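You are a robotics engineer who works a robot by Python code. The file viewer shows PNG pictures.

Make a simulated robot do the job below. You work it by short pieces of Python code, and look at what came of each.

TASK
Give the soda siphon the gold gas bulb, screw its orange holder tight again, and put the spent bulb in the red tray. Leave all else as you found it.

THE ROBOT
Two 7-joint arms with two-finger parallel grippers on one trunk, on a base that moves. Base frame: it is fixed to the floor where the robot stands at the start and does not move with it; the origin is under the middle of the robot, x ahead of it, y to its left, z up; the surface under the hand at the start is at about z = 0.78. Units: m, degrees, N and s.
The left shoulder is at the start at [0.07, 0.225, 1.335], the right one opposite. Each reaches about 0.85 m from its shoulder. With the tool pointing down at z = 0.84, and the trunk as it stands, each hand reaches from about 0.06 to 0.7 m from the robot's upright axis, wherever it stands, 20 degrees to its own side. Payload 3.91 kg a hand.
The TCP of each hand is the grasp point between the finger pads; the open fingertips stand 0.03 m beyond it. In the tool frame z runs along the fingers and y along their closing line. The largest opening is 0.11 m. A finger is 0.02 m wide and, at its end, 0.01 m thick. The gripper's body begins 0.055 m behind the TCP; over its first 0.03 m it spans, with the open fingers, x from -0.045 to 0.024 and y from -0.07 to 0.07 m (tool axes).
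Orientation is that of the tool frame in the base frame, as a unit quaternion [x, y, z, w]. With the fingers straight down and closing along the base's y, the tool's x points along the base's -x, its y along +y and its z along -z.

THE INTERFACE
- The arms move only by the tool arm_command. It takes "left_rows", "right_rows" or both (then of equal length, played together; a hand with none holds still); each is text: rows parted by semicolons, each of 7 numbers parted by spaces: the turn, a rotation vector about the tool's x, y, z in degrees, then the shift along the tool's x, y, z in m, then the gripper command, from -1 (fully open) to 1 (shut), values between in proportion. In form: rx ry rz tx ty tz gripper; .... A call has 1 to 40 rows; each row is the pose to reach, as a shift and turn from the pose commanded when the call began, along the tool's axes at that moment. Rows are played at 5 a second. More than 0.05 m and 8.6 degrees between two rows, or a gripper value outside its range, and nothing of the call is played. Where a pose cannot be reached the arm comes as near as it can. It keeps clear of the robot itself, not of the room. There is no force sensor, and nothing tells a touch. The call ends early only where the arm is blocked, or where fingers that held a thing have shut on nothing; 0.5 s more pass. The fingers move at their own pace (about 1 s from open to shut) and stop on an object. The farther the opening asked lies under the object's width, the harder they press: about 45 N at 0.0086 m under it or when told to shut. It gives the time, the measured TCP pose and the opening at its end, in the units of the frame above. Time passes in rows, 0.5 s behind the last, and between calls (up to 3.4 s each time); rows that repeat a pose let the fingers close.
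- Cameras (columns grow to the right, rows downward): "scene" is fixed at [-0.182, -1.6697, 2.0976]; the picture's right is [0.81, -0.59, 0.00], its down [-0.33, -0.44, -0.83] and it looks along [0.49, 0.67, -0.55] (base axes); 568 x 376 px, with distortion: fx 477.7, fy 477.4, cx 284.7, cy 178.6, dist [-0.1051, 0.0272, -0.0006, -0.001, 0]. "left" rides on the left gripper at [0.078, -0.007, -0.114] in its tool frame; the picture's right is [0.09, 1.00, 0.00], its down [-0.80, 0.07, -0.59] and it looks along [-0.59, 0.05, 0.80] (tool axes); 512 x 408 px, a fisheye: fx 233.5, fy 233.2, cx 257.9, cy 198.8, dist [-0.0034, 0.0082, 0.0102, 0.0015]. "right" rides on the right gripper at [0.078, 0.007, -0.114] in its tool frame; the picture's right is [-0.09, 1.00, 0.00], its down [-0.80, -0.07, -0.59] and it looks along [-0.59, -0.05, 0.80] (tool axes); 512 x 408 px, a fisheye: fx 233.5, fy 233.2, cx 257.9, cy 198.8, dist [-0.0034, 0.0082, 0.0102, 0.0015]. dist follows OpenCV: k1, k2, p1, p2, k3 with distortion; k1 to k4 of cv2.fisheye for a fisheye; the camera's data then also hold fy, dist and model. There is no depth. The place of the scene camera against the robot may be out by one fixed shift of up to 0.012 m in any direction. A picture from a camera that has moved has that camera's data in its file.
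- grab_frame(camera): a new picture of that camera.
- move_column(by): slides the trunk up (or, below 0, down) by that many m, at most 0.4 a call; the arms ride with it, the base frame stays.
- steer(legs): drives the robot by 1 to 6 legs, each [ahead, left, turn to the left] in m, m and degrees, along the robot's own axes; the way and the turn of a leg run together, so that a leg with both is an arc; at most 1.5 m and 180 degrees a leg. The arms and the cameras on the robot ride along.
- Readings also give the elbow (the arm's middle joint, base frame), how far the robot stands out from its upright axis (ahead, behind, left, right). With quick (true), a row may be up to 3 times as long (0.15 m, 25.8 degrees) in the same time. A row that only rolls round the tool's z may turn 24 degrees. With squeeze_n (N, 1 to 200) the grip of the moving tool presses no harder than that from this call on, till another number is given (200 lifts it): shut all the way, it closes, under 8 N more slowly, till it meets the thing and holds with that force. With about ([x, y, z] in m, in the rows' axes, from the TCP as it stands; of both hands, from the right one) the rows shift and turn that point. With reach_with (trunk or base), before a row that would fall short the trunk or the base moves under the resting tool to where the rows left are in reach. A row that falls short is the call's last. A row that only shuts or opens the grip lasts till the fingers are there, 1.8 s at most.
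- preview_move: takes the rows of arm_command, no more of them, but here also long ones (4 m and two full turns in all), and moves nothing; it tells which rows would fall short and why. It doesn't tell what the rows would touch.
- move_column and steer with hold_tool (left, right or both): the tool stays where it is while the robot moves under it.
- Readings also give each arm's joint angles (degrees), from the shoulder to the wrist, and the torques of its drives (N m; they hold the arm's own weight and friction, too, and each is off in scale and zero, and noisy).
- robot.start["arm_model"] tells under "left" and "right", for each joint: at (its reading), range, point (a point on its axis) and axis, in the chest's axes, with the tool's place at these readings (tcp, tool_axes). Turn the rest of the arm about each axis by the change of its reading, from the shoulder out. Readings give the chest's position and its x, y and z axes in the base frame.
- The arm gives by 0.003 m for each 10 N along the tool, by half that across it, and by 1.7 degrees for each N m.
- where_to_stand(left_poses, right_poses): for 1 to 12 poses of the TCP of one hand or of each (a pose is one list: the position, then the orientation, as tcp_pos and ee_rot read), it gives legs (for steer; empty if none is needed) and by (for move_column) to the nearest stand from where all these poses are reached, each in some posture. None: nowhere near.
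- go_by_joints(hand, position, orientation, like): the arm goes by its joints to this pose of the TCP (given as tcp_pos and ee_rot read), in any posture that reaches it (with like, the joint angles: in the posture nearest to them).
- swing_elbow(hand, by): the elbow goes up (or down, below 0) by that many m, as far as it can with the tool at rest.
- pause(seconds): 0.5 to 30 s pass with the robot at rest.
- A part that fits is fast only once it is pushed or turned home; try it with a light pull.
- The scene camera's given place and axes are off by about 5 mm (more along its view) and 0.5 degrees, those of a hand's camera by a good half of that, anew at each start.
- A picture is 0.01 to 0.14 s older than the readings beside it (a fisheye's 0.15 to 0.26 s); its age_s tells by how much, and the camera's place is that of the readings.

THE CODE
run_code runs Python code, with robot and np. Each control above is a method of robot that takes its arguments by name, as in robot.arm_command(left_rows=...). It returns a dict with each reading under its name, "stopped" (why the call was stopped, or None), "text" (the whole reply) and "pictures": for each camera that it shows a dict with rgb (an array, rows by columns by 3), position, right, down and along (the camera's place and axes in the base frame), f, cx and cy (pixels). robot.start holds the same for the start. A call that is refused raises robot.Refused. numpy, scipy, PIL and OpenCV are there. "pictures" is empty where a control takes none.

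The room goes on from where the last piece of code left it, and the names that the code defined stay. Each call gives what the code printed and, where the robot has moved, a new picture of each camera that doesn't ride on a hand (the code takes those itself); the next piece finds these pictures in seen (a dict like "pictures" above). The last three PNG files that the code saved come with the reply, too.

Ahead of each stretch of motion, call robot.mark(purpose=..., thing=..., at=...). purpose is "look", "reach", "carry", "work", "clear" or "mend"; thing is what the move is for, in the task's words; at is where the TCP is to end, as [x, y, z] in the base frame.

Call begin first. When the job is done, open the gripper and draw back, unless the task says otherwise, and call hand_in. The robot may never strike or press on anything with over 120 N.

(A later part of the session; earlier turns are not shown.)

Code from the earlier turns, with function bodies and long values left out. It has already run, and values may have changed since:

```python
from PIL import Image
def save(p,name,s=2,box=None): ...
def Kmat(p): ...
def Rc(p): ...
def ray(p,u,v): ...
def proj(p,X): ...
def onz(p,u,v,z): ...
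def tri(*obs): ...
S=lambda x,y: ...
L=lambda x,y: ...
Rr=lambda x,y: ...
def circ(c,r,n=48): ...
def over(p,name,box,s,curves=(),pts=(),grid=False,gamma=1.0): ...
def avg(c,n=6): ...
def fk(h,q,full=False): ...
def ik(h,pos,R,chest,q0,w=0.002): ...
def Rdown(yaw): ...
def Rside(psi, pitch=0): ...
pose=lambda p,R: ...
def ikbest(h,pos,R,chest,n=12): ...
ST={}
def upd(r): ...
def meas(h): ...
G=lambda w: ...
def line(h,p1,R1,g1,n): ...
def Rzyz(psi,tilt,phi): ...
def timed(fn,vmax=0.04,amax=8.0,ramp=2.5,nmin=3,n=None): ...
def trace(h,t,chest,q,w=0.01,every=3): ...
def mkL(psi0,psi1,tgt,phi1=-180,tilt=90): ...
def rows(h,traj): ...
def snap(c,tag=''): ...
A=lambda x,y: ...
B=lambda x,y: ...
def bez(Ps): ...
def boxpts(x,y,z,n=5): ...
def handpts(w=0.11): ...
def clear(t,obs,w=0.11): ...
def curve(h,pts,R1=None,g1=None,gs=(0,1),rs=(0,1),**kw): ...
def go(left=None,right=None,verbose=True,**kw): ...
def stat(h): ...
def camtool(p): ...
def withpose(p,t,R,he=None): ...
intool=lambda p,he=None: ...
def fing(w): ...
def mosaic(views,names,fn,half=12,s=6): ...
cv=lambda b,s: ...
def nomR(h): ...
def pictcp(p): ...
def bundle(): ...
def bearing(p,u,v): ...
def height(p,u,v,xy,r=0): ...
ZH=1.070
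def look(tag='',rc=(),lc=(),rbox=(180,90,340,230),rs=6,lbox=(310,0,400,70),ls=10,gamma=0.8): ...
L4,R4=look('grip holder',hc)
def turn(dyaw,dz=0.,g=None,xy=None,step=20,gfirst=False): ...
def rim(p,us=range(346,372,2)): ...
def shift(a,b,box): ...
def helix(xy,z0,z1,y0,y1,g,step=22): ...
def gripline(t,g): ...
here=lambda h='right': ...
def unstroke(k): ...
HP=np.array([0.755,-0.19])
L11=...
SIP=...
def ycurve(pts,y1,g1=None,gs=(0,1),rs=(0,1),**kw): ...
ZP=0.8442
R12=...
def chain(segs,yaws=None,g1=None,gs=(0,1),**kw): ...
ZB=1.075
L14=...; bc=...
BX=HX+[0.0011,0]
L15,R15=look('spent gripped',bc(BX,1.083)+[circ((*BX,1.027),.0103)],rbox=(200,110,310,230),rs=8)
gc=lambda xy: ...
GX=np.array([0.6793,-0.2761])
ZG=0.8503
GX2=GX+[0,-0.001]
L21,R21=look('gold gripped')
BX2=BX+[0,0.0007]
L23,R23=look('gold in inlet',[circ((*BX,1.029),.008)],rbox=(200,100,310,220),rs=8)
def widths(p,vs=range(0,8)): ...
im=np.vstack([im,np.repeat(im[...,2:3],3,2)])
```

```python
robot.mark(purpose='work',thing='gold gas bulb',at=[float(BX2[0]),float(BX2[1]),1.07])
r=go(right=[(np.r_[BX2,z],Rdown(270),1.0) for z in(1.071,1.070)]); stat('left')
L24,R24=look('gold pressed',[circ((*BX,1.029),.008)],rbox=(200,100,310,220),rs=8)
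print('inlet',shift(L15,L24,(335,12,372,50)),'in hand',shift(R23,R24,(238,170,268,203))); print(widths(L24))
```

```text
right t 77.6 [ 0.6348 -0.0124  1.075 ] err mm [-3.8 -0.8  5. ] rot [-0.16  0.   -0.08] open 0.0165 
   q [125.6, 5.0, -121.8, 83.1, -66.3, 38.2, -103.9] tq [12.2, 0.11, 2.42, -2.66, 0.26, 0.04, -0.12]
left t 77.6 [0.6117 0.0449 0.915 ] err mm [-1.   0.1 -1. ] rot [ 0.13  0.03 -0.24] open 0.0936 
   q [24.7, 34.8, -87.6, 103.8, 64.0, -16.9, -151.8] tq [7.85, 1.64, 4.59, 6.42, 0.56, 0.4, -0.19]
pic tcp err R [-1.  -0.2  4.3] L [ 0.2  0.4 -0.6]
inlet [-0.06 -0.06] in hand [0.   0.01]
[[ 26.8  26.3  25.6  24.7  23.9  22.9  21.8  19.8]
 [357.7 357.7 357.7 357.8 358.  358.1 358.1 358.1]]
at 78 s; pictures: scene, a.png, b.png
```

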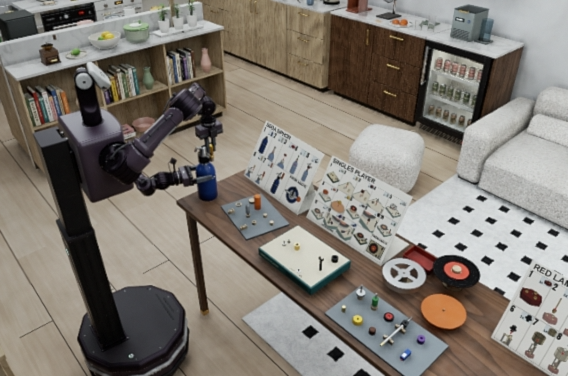

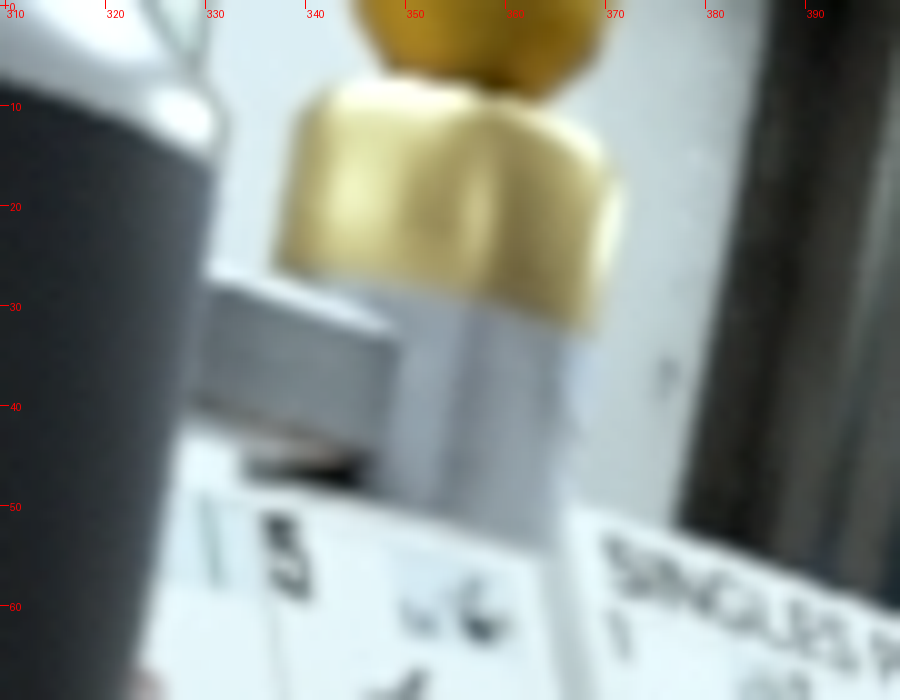

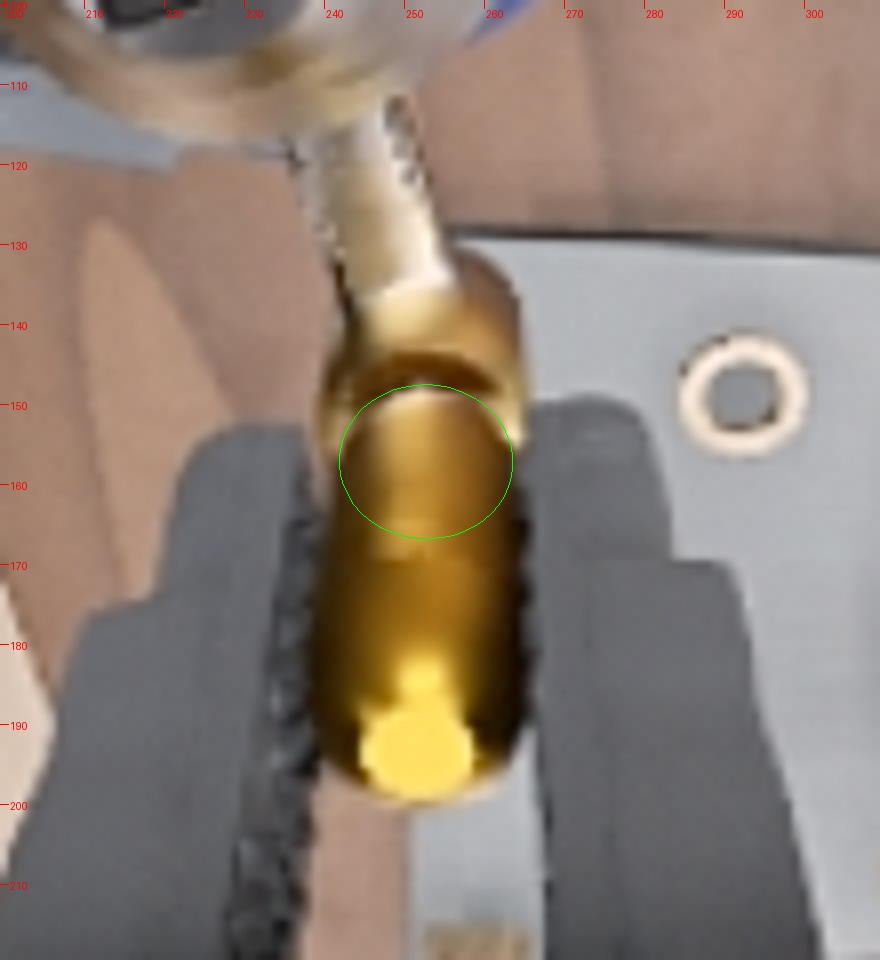

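```python
r=go(right=[(np.r_[BX2,z],Rdown(270),1.0) for z in(1.073,1.075)])
L25,R25=look('gold pull',rbox=(200,100,310,220),rs=8)
print('inlet',shift(L15,L25,(335,12,372,50)),'in hand',shift(R23,R25,(238,170,268,203))); print(widths(L25))
```

```text
right t 78.2 [ 0.6349 -0.0121  1.0752] err mm [-3.7 -0.5  0.2] rot [ 0.    0.   -0.16] open 0.0165 
   q [125.7, 5.0, -121.8, 83.1, -66.5, 38.5, -104.0] tq [17.91, 2.73, 4.55, -3.94, -0.03, 0.12, -0.06]
pic tcp err R [-1.   0.1 -0.5] L [ 0.2  0.5 -0.6]
inlet [-0.05 -0.06] in hand [0.   0.02]
[[ 26.7  26.3  25.5  24.7  23.8  22.7  21.7  19.7]
 [357.6 357.6 357.7 357.8 357.9 358.  357.9 358. ]]
at 78 s; pictures: scene, a.png, b.png
```

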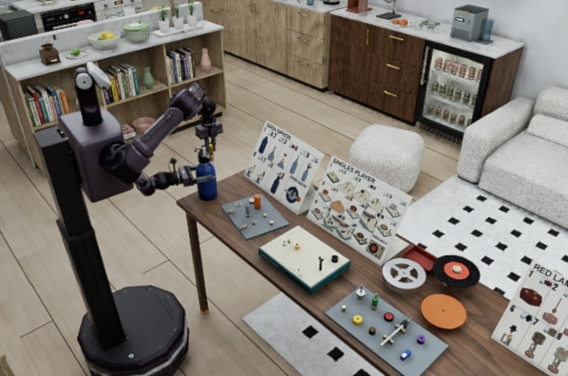

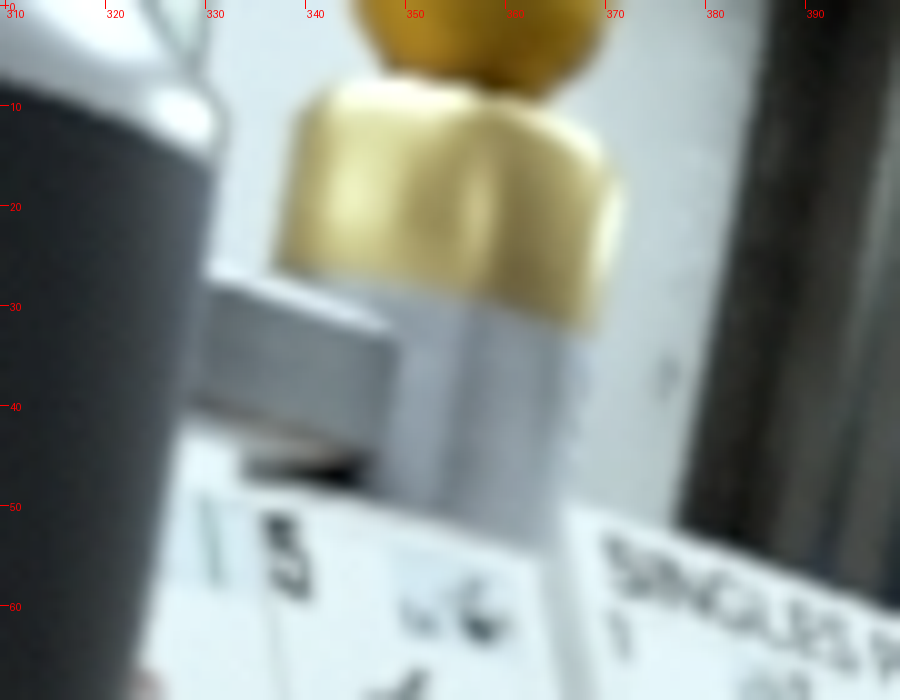

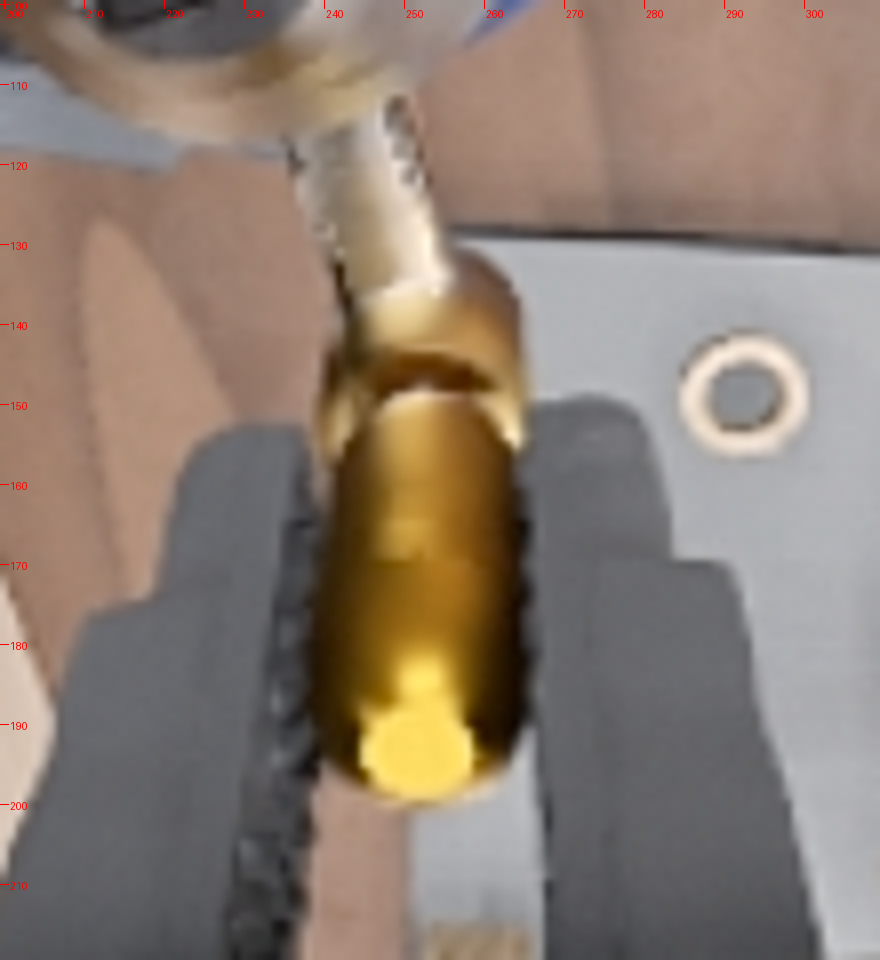

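```python
robot.mark(purpose='clear',thing='gold gas bulb',at=[float(BX2[0]),float(BX2[1]),1.075])
r=go(right=gripline(here(),G(0.05)),squeeze_n=200)
L26,R26=look('gold released'); print(widths(L26))
robot.mark(purpose='reach',thing='orange holder',at=[0.755,-0.19,ZP])
t=chain([[np.r_[BX2+[0,-0.03],1.077]],[np.r_[BX2+[0,-0.13],1.08],np.r_[HP,1.03],np.r_[HP,0.90]],[np.r_[HP,ZP]]],ramp=3.5)
print(len(t),clear(t,SIP,0.05)); t+=gripline(t,1.0); pv=robot.preview_move(right_rows=rows('right',t))['text']; print(pv)
if 'every' in pv:
    r=go(right=t)
    L27,R27=look('holder regripped',[circ((*HP,0.7895),.0146),circ((*HP,0.8585),.0108)]); print(widths(L27))
    print('in hand vs before',shift(R12,R27,(228,172,275,215)),shift(R12,R27,(235,126,272,146)))
    over(R26,'c.png',(200,100,310,220),7,bc(BX2,1.084))
```

```text
right t 79.2 [ 0.636  -0.0117  1.0763] err mm [-2.6 -0.1  1.3] rot [ 0.08  0.08 -0.16] open 0.0496 
   q [125.8, 5.0, -121.7, 83.2, -66.5, 38.5, -104.1] tq [17.31, 1.72, 3.95, -4.29, -0.11, 0.09, -0.06]
pic tcp err R [-2.  -1.2  1.6] L [ 0.2  0.5 -0.6]
[[ 26.5  26.1  25.5  24.7  23.9  22.8  21.5  19.3]
 [358.  358.2 358.3 358.4 358.5 358.6 358.5 358.6]]
14 [0.014 0.016 0.033 0.062 0.077 0.068 0.071 0.084 0.099 0.108 0.11  0.11
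 0.11  0.111]
every row is in reach
right t 84.0 [ 0.7525 -0.19    0.8437] err mm [-2.5  0.  -0.5] rot [ 0.16 -0.   -0.16] open 0.029 
   q [90.0, 10.8, -129.1, 44.8, -60.2, 26.6, -139.1] tq [22.04, -0.53, 2.67, -2.84, -0.14, 0.11, -0.05]
pic tcp err R [-0.7  0.5  0.6] L [ 0.9 -0.1 -0.7]
[[ 26.7  26.2  25.6  24.8  23.8  22.9  21.8  19.5]
 [358.3 358.4 358.6 358.8 358.8 358.9 358.8 359. ]]
in hand vs before [0.12 2.34] [0.09 0.08]
at 84 s; pictures: scene, a.png, b.png, c.png
```

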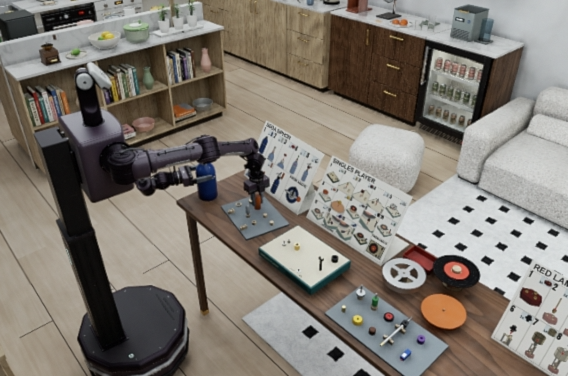

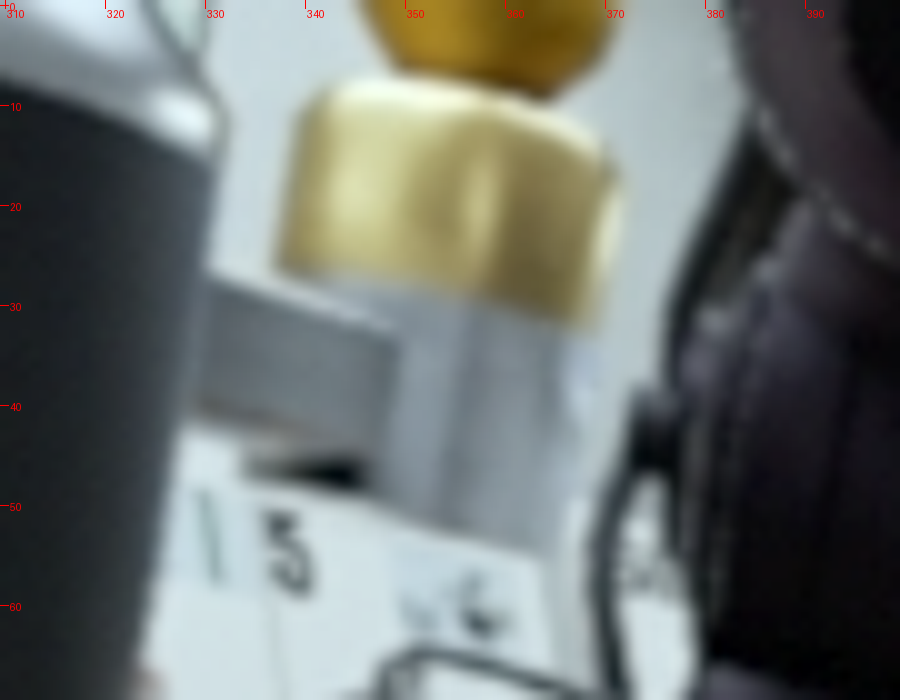

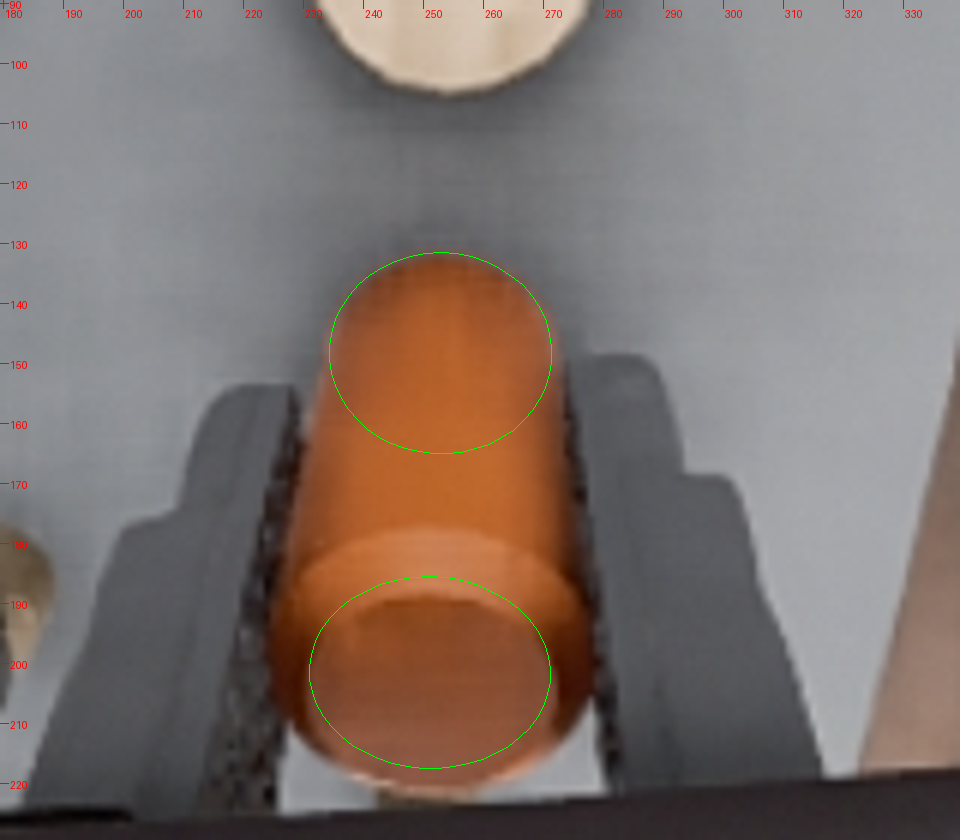

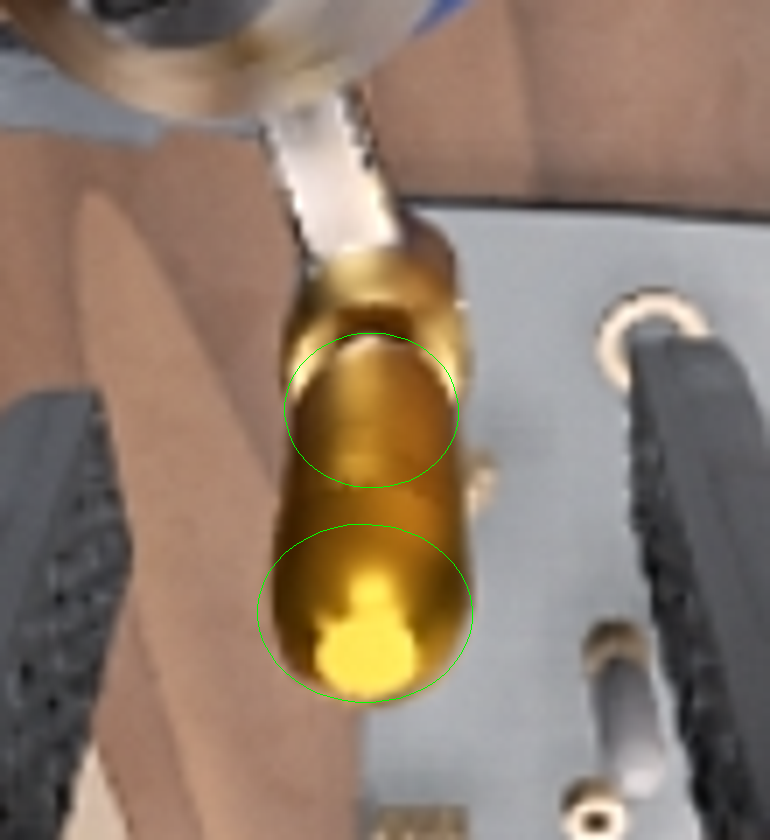

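```python
TX=np.array([0.6382,-0.0124])
robot.mark(purpose='carry',thing='orange holder',at=[float(TX[0]),float(TX[1]),1.073])
t=chain([[np.r_[HP,0.88]],[np.r_[HP,1.15],np.r_[TX,1.26],np.r_[TX,1.152]]],yaws=[270,340],ramp=3.5)
t=t[:-1]+[(np.r_[TX,z],Rdown(340),1.0) for z in(1.148,1.140,1.131,1.121,1.110,1.099,1.090,1.086)]
print(np.array([p for p,R,g in t])); pv=robot.preview_move(right_rows=rows('right',t))['text']; print(pv)
if 'every' in pv:
    r=go(right=t); YAW=340
    L28,R28=look('holder over thread',[circ((*TX,1.033),.0146)]); print(rim(L28))
    print('in hand',shift(R27,R28,(228,172,275,215)))
```

```text
[[ 0.755  -0.19    0.8499]
 [ 0.755  -0.19    0.8669]
 [ 0.7549 -0.1898  0.8953]
 [ 0.7533 -0.1875  0.9349]
 [ 0.7499 -0.1823  0.9742]
 [ 0.7446 -0.1741  1.0127]
 [ 0.7371 -0.1628  1.05  ]
 [ 0.7275 -0.1482  1.0857]
 [ 0.7157 -0.1303  1.1191]
 [ 0.7025 -0.1101  1.1475]
 [ 0.6892 -0.09    1.1688]
 [ 0.676  -0.0698  1.1839]
 [ 0.6627 -0.0496  1.1922]
 [ 0.6494 -0.0295  1.1905]
 [ 0.6404 -0.0158  1.1742]
 [ 0.6383 -0.0126  1.1577]
 [ 0.6382 -0.0124  1.148 ]
 [ 0.6382 -0.0124  1.14  ]
 [ 0.6382 -0.0124  1.131 ]
 [ 0.6382 -0.0124  1.121 ]
 [ 0.6382 -0.0124  1.11  ]
 [ 0.6382 -0.0124  1.099 ]
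 [ 0.6382 -0.0124  1.09  ]
 [ 0.6382 -0.0124  1.086 ]]
every row is in reach
right t 89.1 [ 0.6344 -0.0115  1.0857] err mm [-3.8  0.9 -0.3] rot [0.   0.   0.04] open 0.029 
   q [132.8, 2.2, -129.6, 85.7, -55.7, 45.1, -167.7] tq [16.96, 2.42, 3.37, -5.07, -0.04, 0.01, -0.06]
pic tcp err R [-3.  -0.   0.9] L [-0.5 -0.5 -0.7]
7.890165343915342
in hand [ 0.11 -0.51]
at 89 s; pictures: scene, a.png, b.png
```

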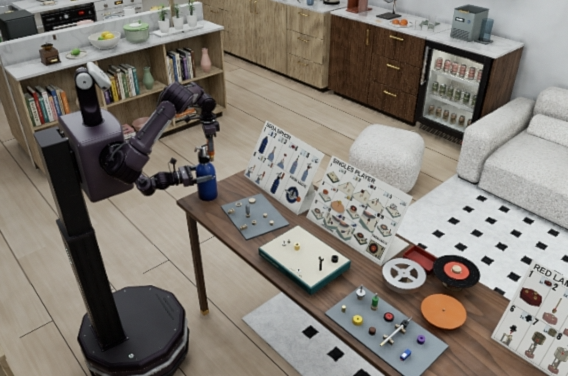

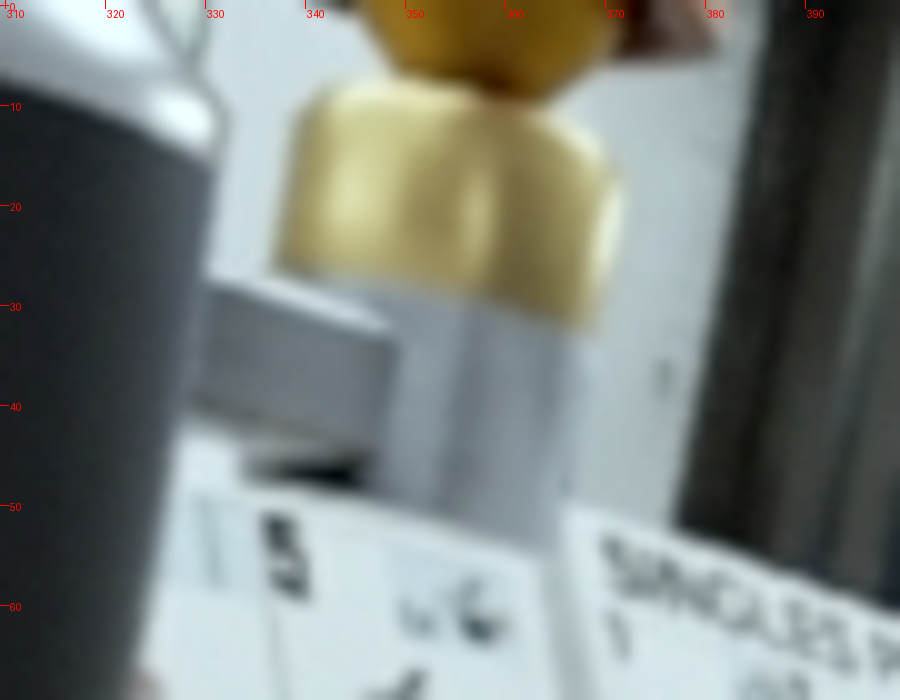

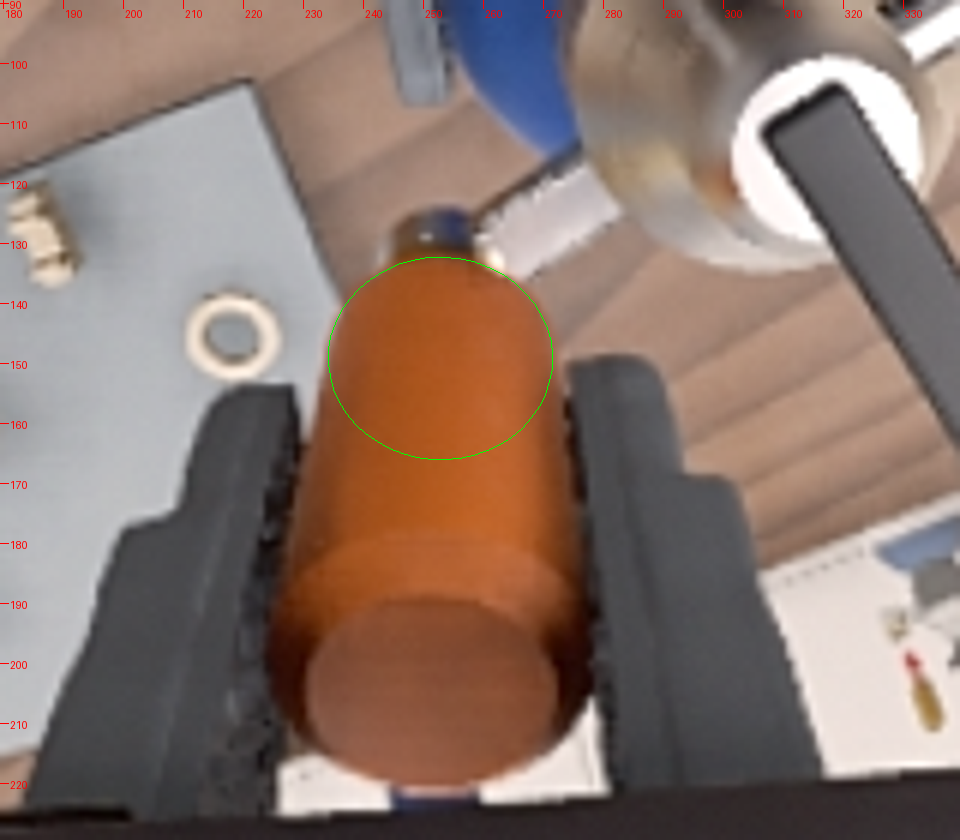

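```python
TX=np.array([0.6381,-0.0121])
r=go(right=[(np.r_[TX,z],Rdown(340),1.0) for z in(1.084,1.081,1.078,1.075,1.073)])
L29,R29=look('holder on thread'); 
def rep(p): print('rim',round(rim(p),2),'above tight mm',round((height(p,358,rim(p),(0.635,-0.0126),.0145)-height(L4,358,rim(L4),(0.635,-0.0126),.0145))*1e3,2),'inlet shift',shift(L4,p,(335,34,362,46)),'collar',shift(L4,p,(250,70,318,105)))
rep(L29)
```

```text
right t 90.3 [ 0.6358 -0.0125  1.076 ] err mm [-2.3 -0.4  3. ] rot [0.   0.   0.15] open 0.029 
   q [131.6, 2.3, -129.9, 86.0, -55.0, 43.8, -167.3] tq [13.94, 0.73, 2.73, -3.9, 0.36, 0.23, -0.1]
pic tcp err R [-3.  -1.   3.6] L [-0.3 -0.4 -0.7]
rim 14.91 above tight mm 5.99 inlet shift [-0.96 -0.43] collar [-0.45 -0.48]
at 90 s; pictures: scene, a.png, b.png
```

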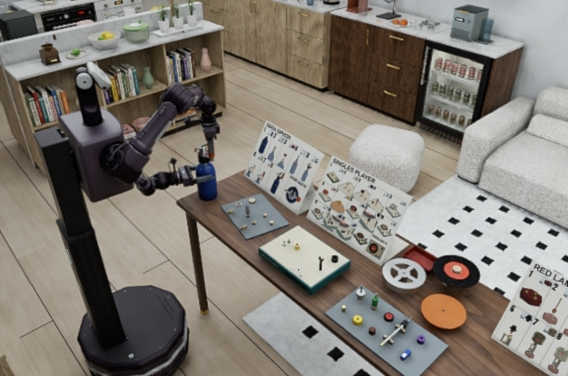

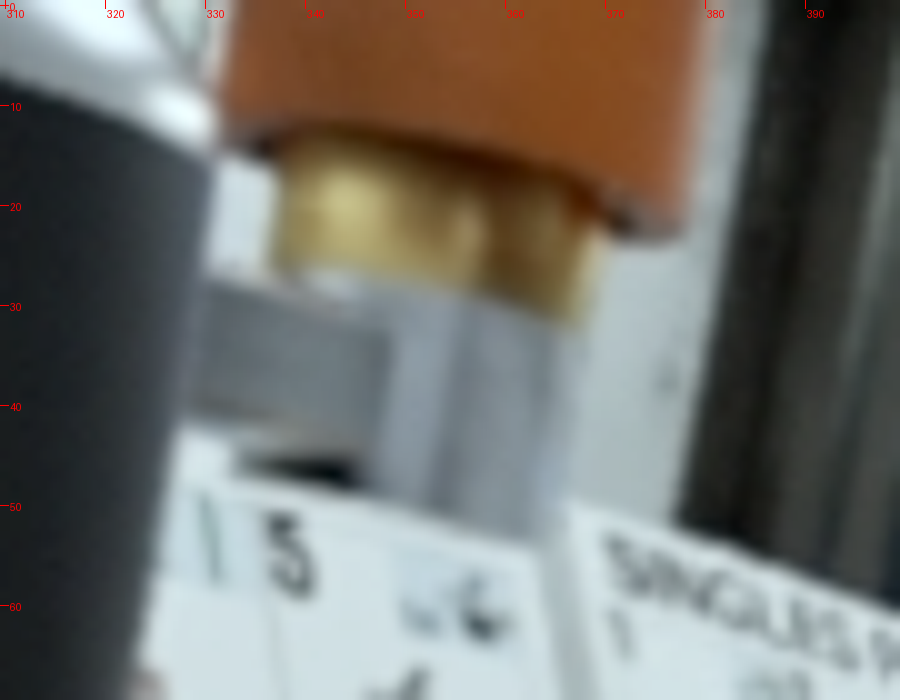

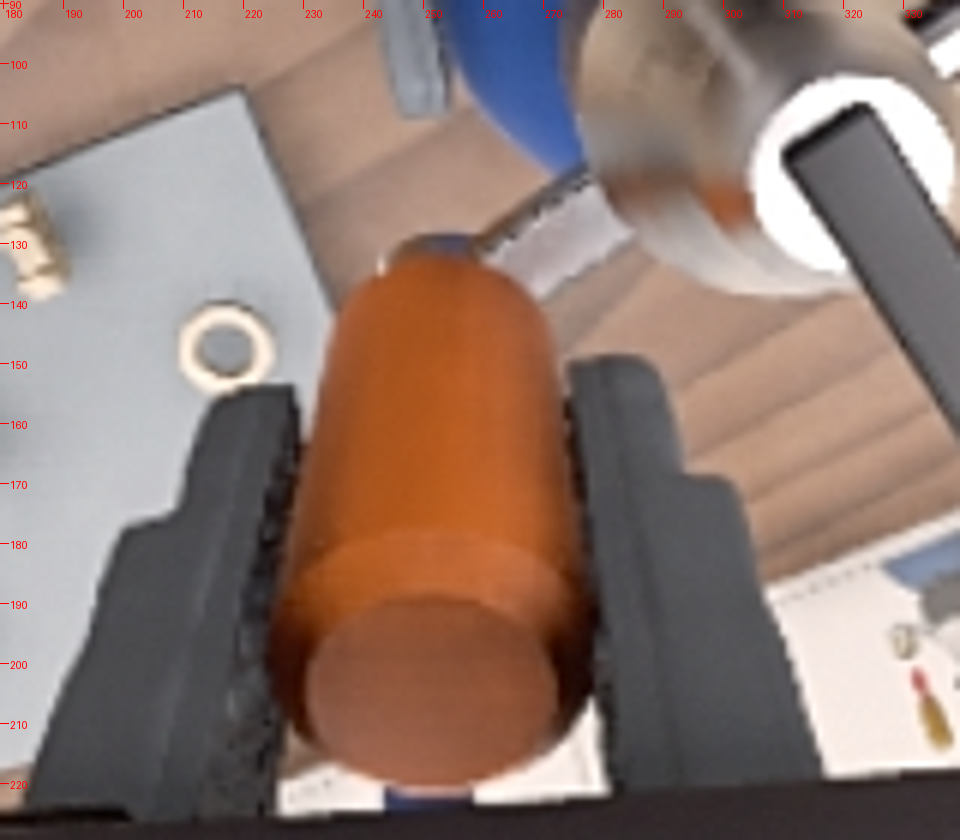

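```python
TX=np.array([0.6378,-0.0124])
robot.mark(purpose='work',thing='orange holder',at=[float(TX[0]),float(TX[1]),ZH])
t=helix(TX,1.0735,1.0728,340,5,1.0); print(len(t),robot.preview_move(right_rows=rows('right',t))['text'])
r=go(right=t); YAW=5; stat('left')
L30,R30=look('s1'); rep(L30)
```

```text
17 every row is in reach
right t 94.1 [ 0.635  -0.0141  1.074 ] err mm [-2.8 -1.7  1.2] rot [ 0.11  0.   -0.16] open 0.029 
   q [120.6, 7.1, -114.5, 81.2, -74.8, 32.9, 156.8] tq [16.01, 1.03, 5.18, -2.42, 0.12, 0.4, -0.05]
left t 94.1 [0.6119 0.0452 0.9149] err mm [-0.8  0.4 -1.1] rot [-0.11 -0.14 -0.18] open 0.0936 
   q [24.8, 35.1, -87.7, 104.1, 63.9, -16.9, -151.8] tq [7.59, 0.54, 4.17, 6.15, 0.52, 0.32, -0.12]
pic tcp err R [-2.  -2.   1.5] L [-0.3 -0.3 -0.7]
rim 18.34 above tight mm 3.95 inlet shift [-0.96 -0.4 ] collar [-0.48 -0.5 ]
at 94 s; pictures: scene, a.png, b.png
```

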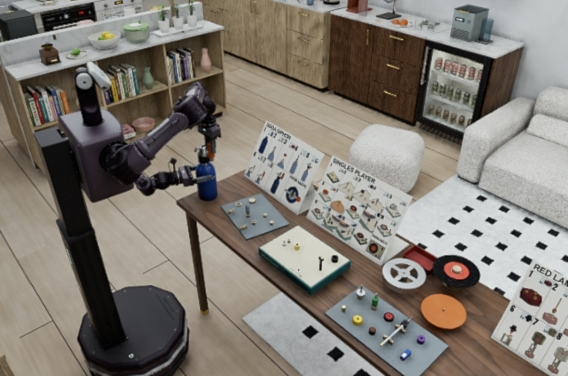

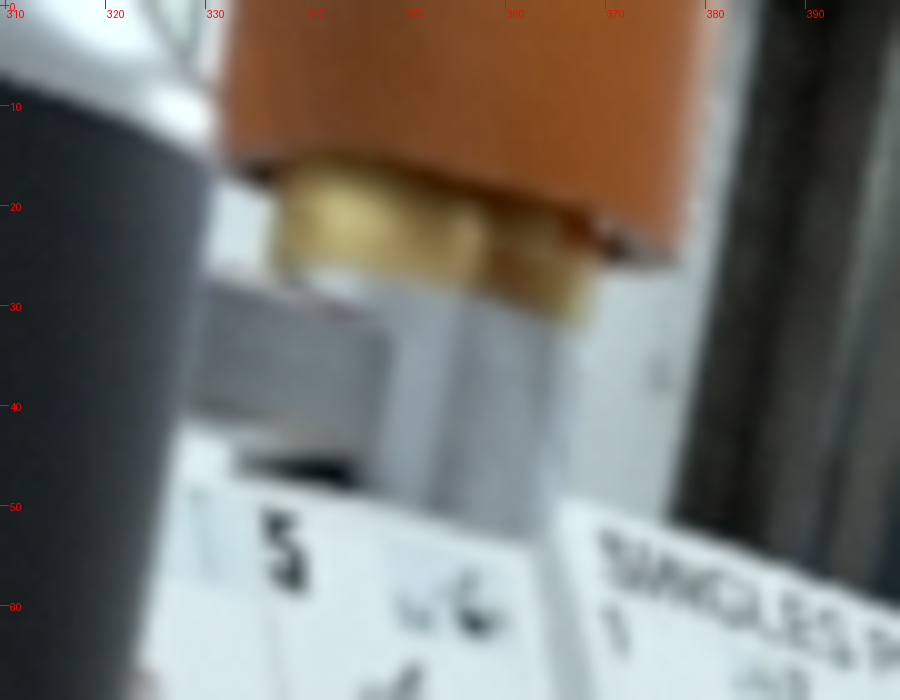

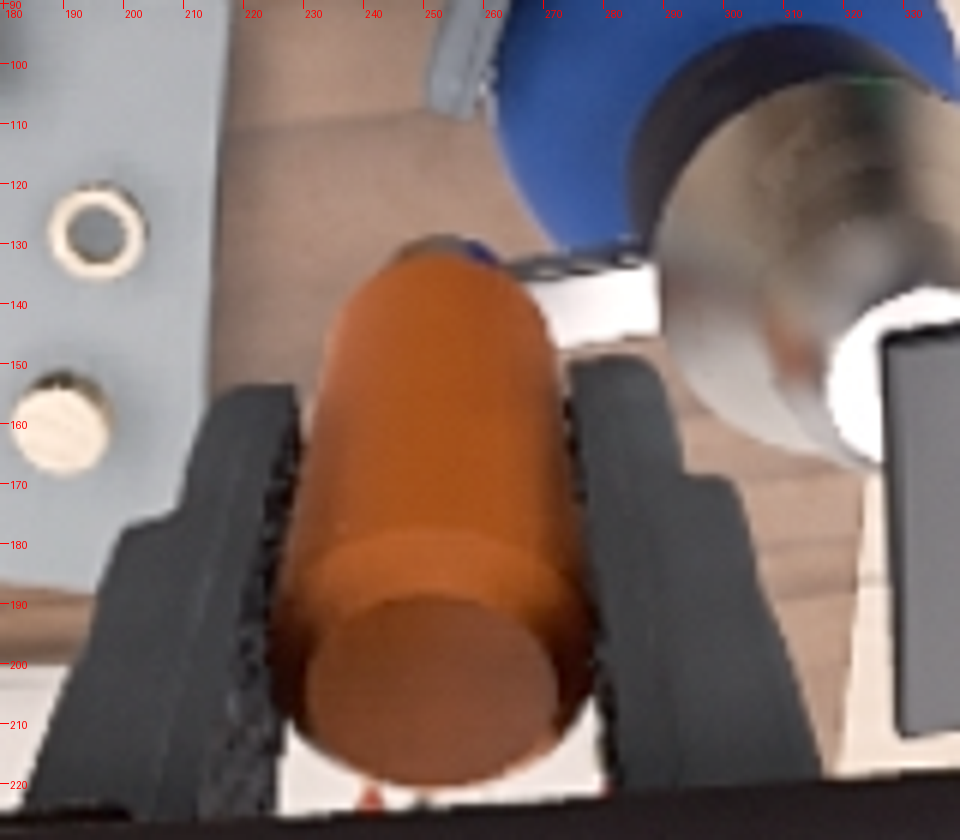

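```python
z1=1.0738
t=[(np.r_[TX,z1],Rdown(5),G(0.040))]; t+=helix(TX,z1,z1,5,346,G(0.040)); t+=gripline(t,1.0); t+=helix(TX,z1,z1-0.0023,346,-8,1.0)
pv=robot.preview_move(right_rows=rows('right',t))['text']; print(len(t),pv)
if 'every' in pv:
    r=go(right=t); YAW=-8; stat('left')
    L31,R31=look('s2'); rep(L31)
```

```text
37 every row is in reach
right t 103.2 [ 0.6347 -0.0127  1.073 ] err mm [-3.1 -0.3  1.5] rot [ 0.23 -0.02  0.26] open 0.0289 
   q [119.6, 7.2, -113.5, 80.8, -76.0, 32.0, 169.7] tq [16.71, 1.32, 5.24, -3.48, 0.43, -0.05, -0.04]
left t 103.2 [0.6121 0.0451 0.9149] err mm [-0.6  0.3 -1.1] rot [ 0.21 -0.14 -0.18] open 0.0936 
   q [24.7, 34.9, -87.6, 103.9, 64.0, -17.0, -151.8] tq [7.72, 0.36, 4.5, 6.82, 0.53, 0.28, -0.33]
pic tcp err R [-2.  -1.1  1. ] L [ 0.3 -0.2 -0.9]
rim 21.21 above tight mm 2.24 inlet shift [-0.91 -0.41] collar [-0.43 -0.49]
at 103 s; pictures: scene, a.png, b.png
```

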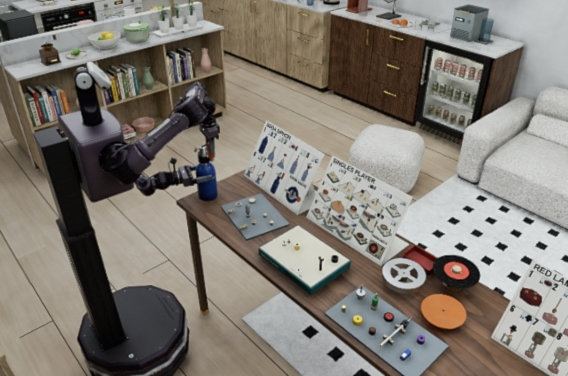

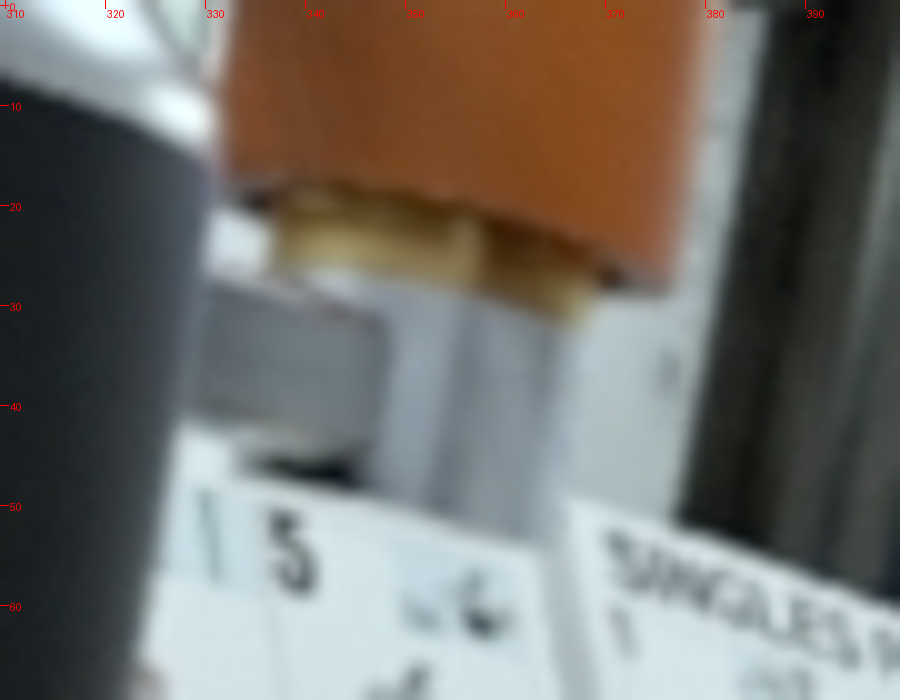

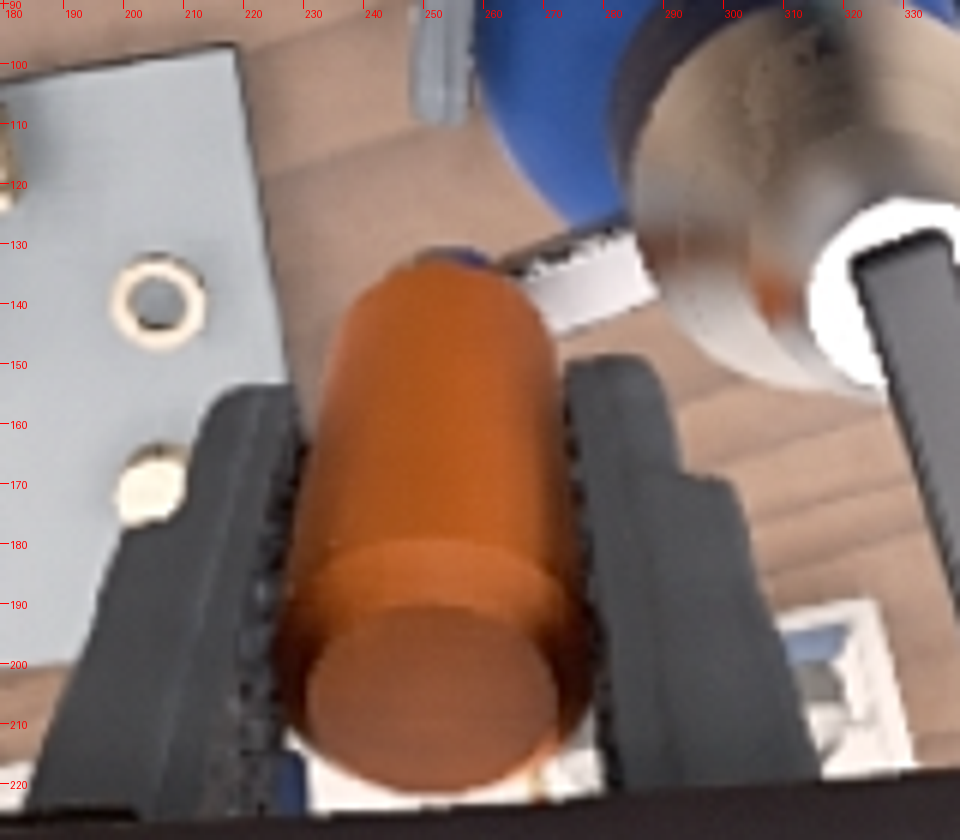

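```python
z1=1.072; TX=np.array([0.6378,-0.0122])
t=[(np.r_[TX,z1],Rdown(-8),G(0.040))]; t+=helix(TX,z1,z1,-8,335,G(0.040)); t+=gripline(t,1.0); t+=helix(TX,z1,z1-0.002,335,5,1.0)
pv=robot.preview_move(right_rows=rows('right',t))['text']; print(len(t),pv)
if 'every' in pv:
    r=go(right=t); YAW=5; stat('left')
    L32,R32=look('s3'); rep(L32)
```

```text
36 every row is in reach
right t 111.8 [ 0.6351 -0.0115  1.0702] err mm [-2.7  0.7  0.2] rot [ 0.21  0.35 -0.04] open 0.0289 
   q [120.8, 6.7, -115.5, 81.4, -73.9, 33.3, 157.5] tq [18.5, 0.99, 5.66, -4.02, 0.42, 0.01, -0.09]
left t 111.8 [0.6122 0.0454 0.915 ] err mm [-0.5  0.6 -1. ] rot [ 0.3  -0.19 -0.43] open 0.0936 
   q [24.7, 34.9, -87.6, 104.0, 64.1, -17.1, -151.8] tq [6.83, 0.74, 3.92, 6.26, 0.37, 0.59, -0.27]
pic tcp err R [-2.7 -0.2  0.6] L [ 0.4  0.1 -0.8]
rim 24.45 above tight mm 0.33 inlet shift [-1.09 -0.32] collar [-0.35 -0.47]
at 112 s; pictures: scene, a.png, b.png
```

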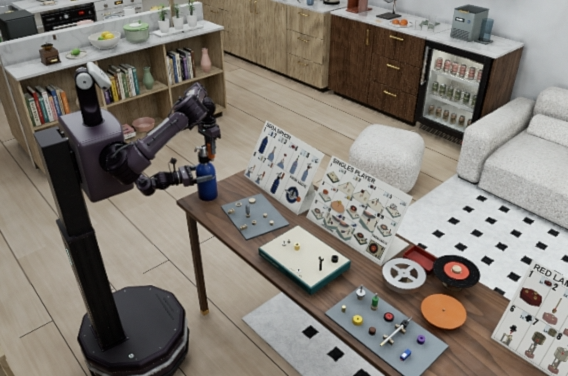

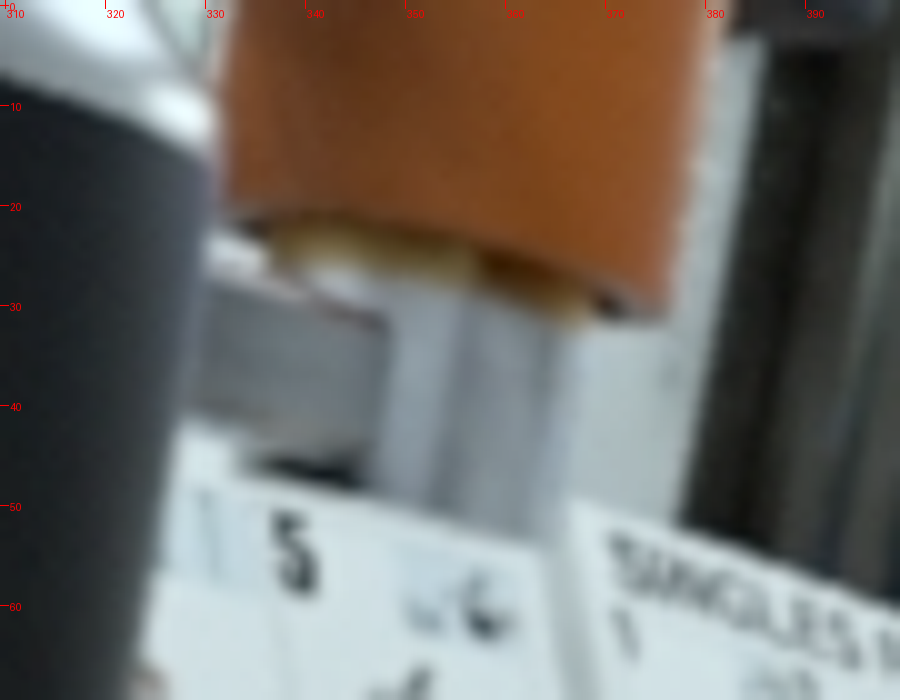

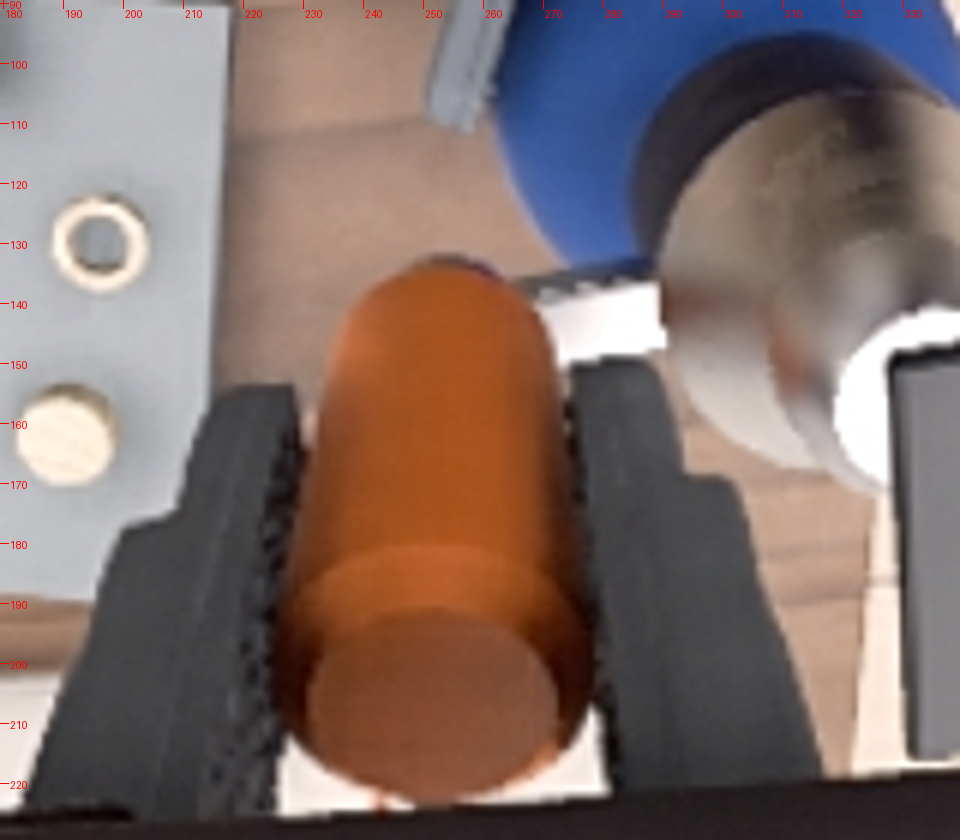

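```python
z1=1.070
t=[(np.r_[TX,z1],Rdown(5),G(0.040))]; t+=helix(TX,z1,z1,5,160,G(0.040)); t+=gripline(t,1.0); t+=helix(TX,z1,z1-0.0003,160,125,1.0,step=10)
pv=robot.preview_move(right_rows=rows('right',t))['text']; print(len(t),pv)
if 'every' in pv:
    r=go(right=t); YAW=125; stat('left')
    L33,R33=look('s4'); rep(L33)
```

```text
16 every row is in reach
right t 116.6 [ 0.6357 -0.013   1.0698] err mm [-2.1 -0.8  0.1] rot [0.15 0.05 0.03] open 0.0289 
   q [127.6, 4.1, -125.1, 84.9, -61.6, 39.8, 44.2] tq [17.58, 3.39, 3.3, -5.08, -0.66, -0.18, -0.04]
left t 116.6 [0.6122 0.0449 0.915 ] err mm [-0.5  0.1 -1. ] rot [ 0.05 -0.14 -0.18] open 0.0936 
   q [24.7, 34.9, -87.7, 103.9, 64.0, -17.0, -152.0] tq [8.19, 2.16, 4.81, 6.27, 0.98, 0.33, -0.21]
pic tcp err R [-1.2 -0.3  1.5] L [ 0.3 -0.4 -0.9]
rim 24.39 above tight mm 0.36 inlet shift [-1.09 -0.39] collar [-0.48 -0.57]
at 117 s; pictures: scene, a.png, b.png
```

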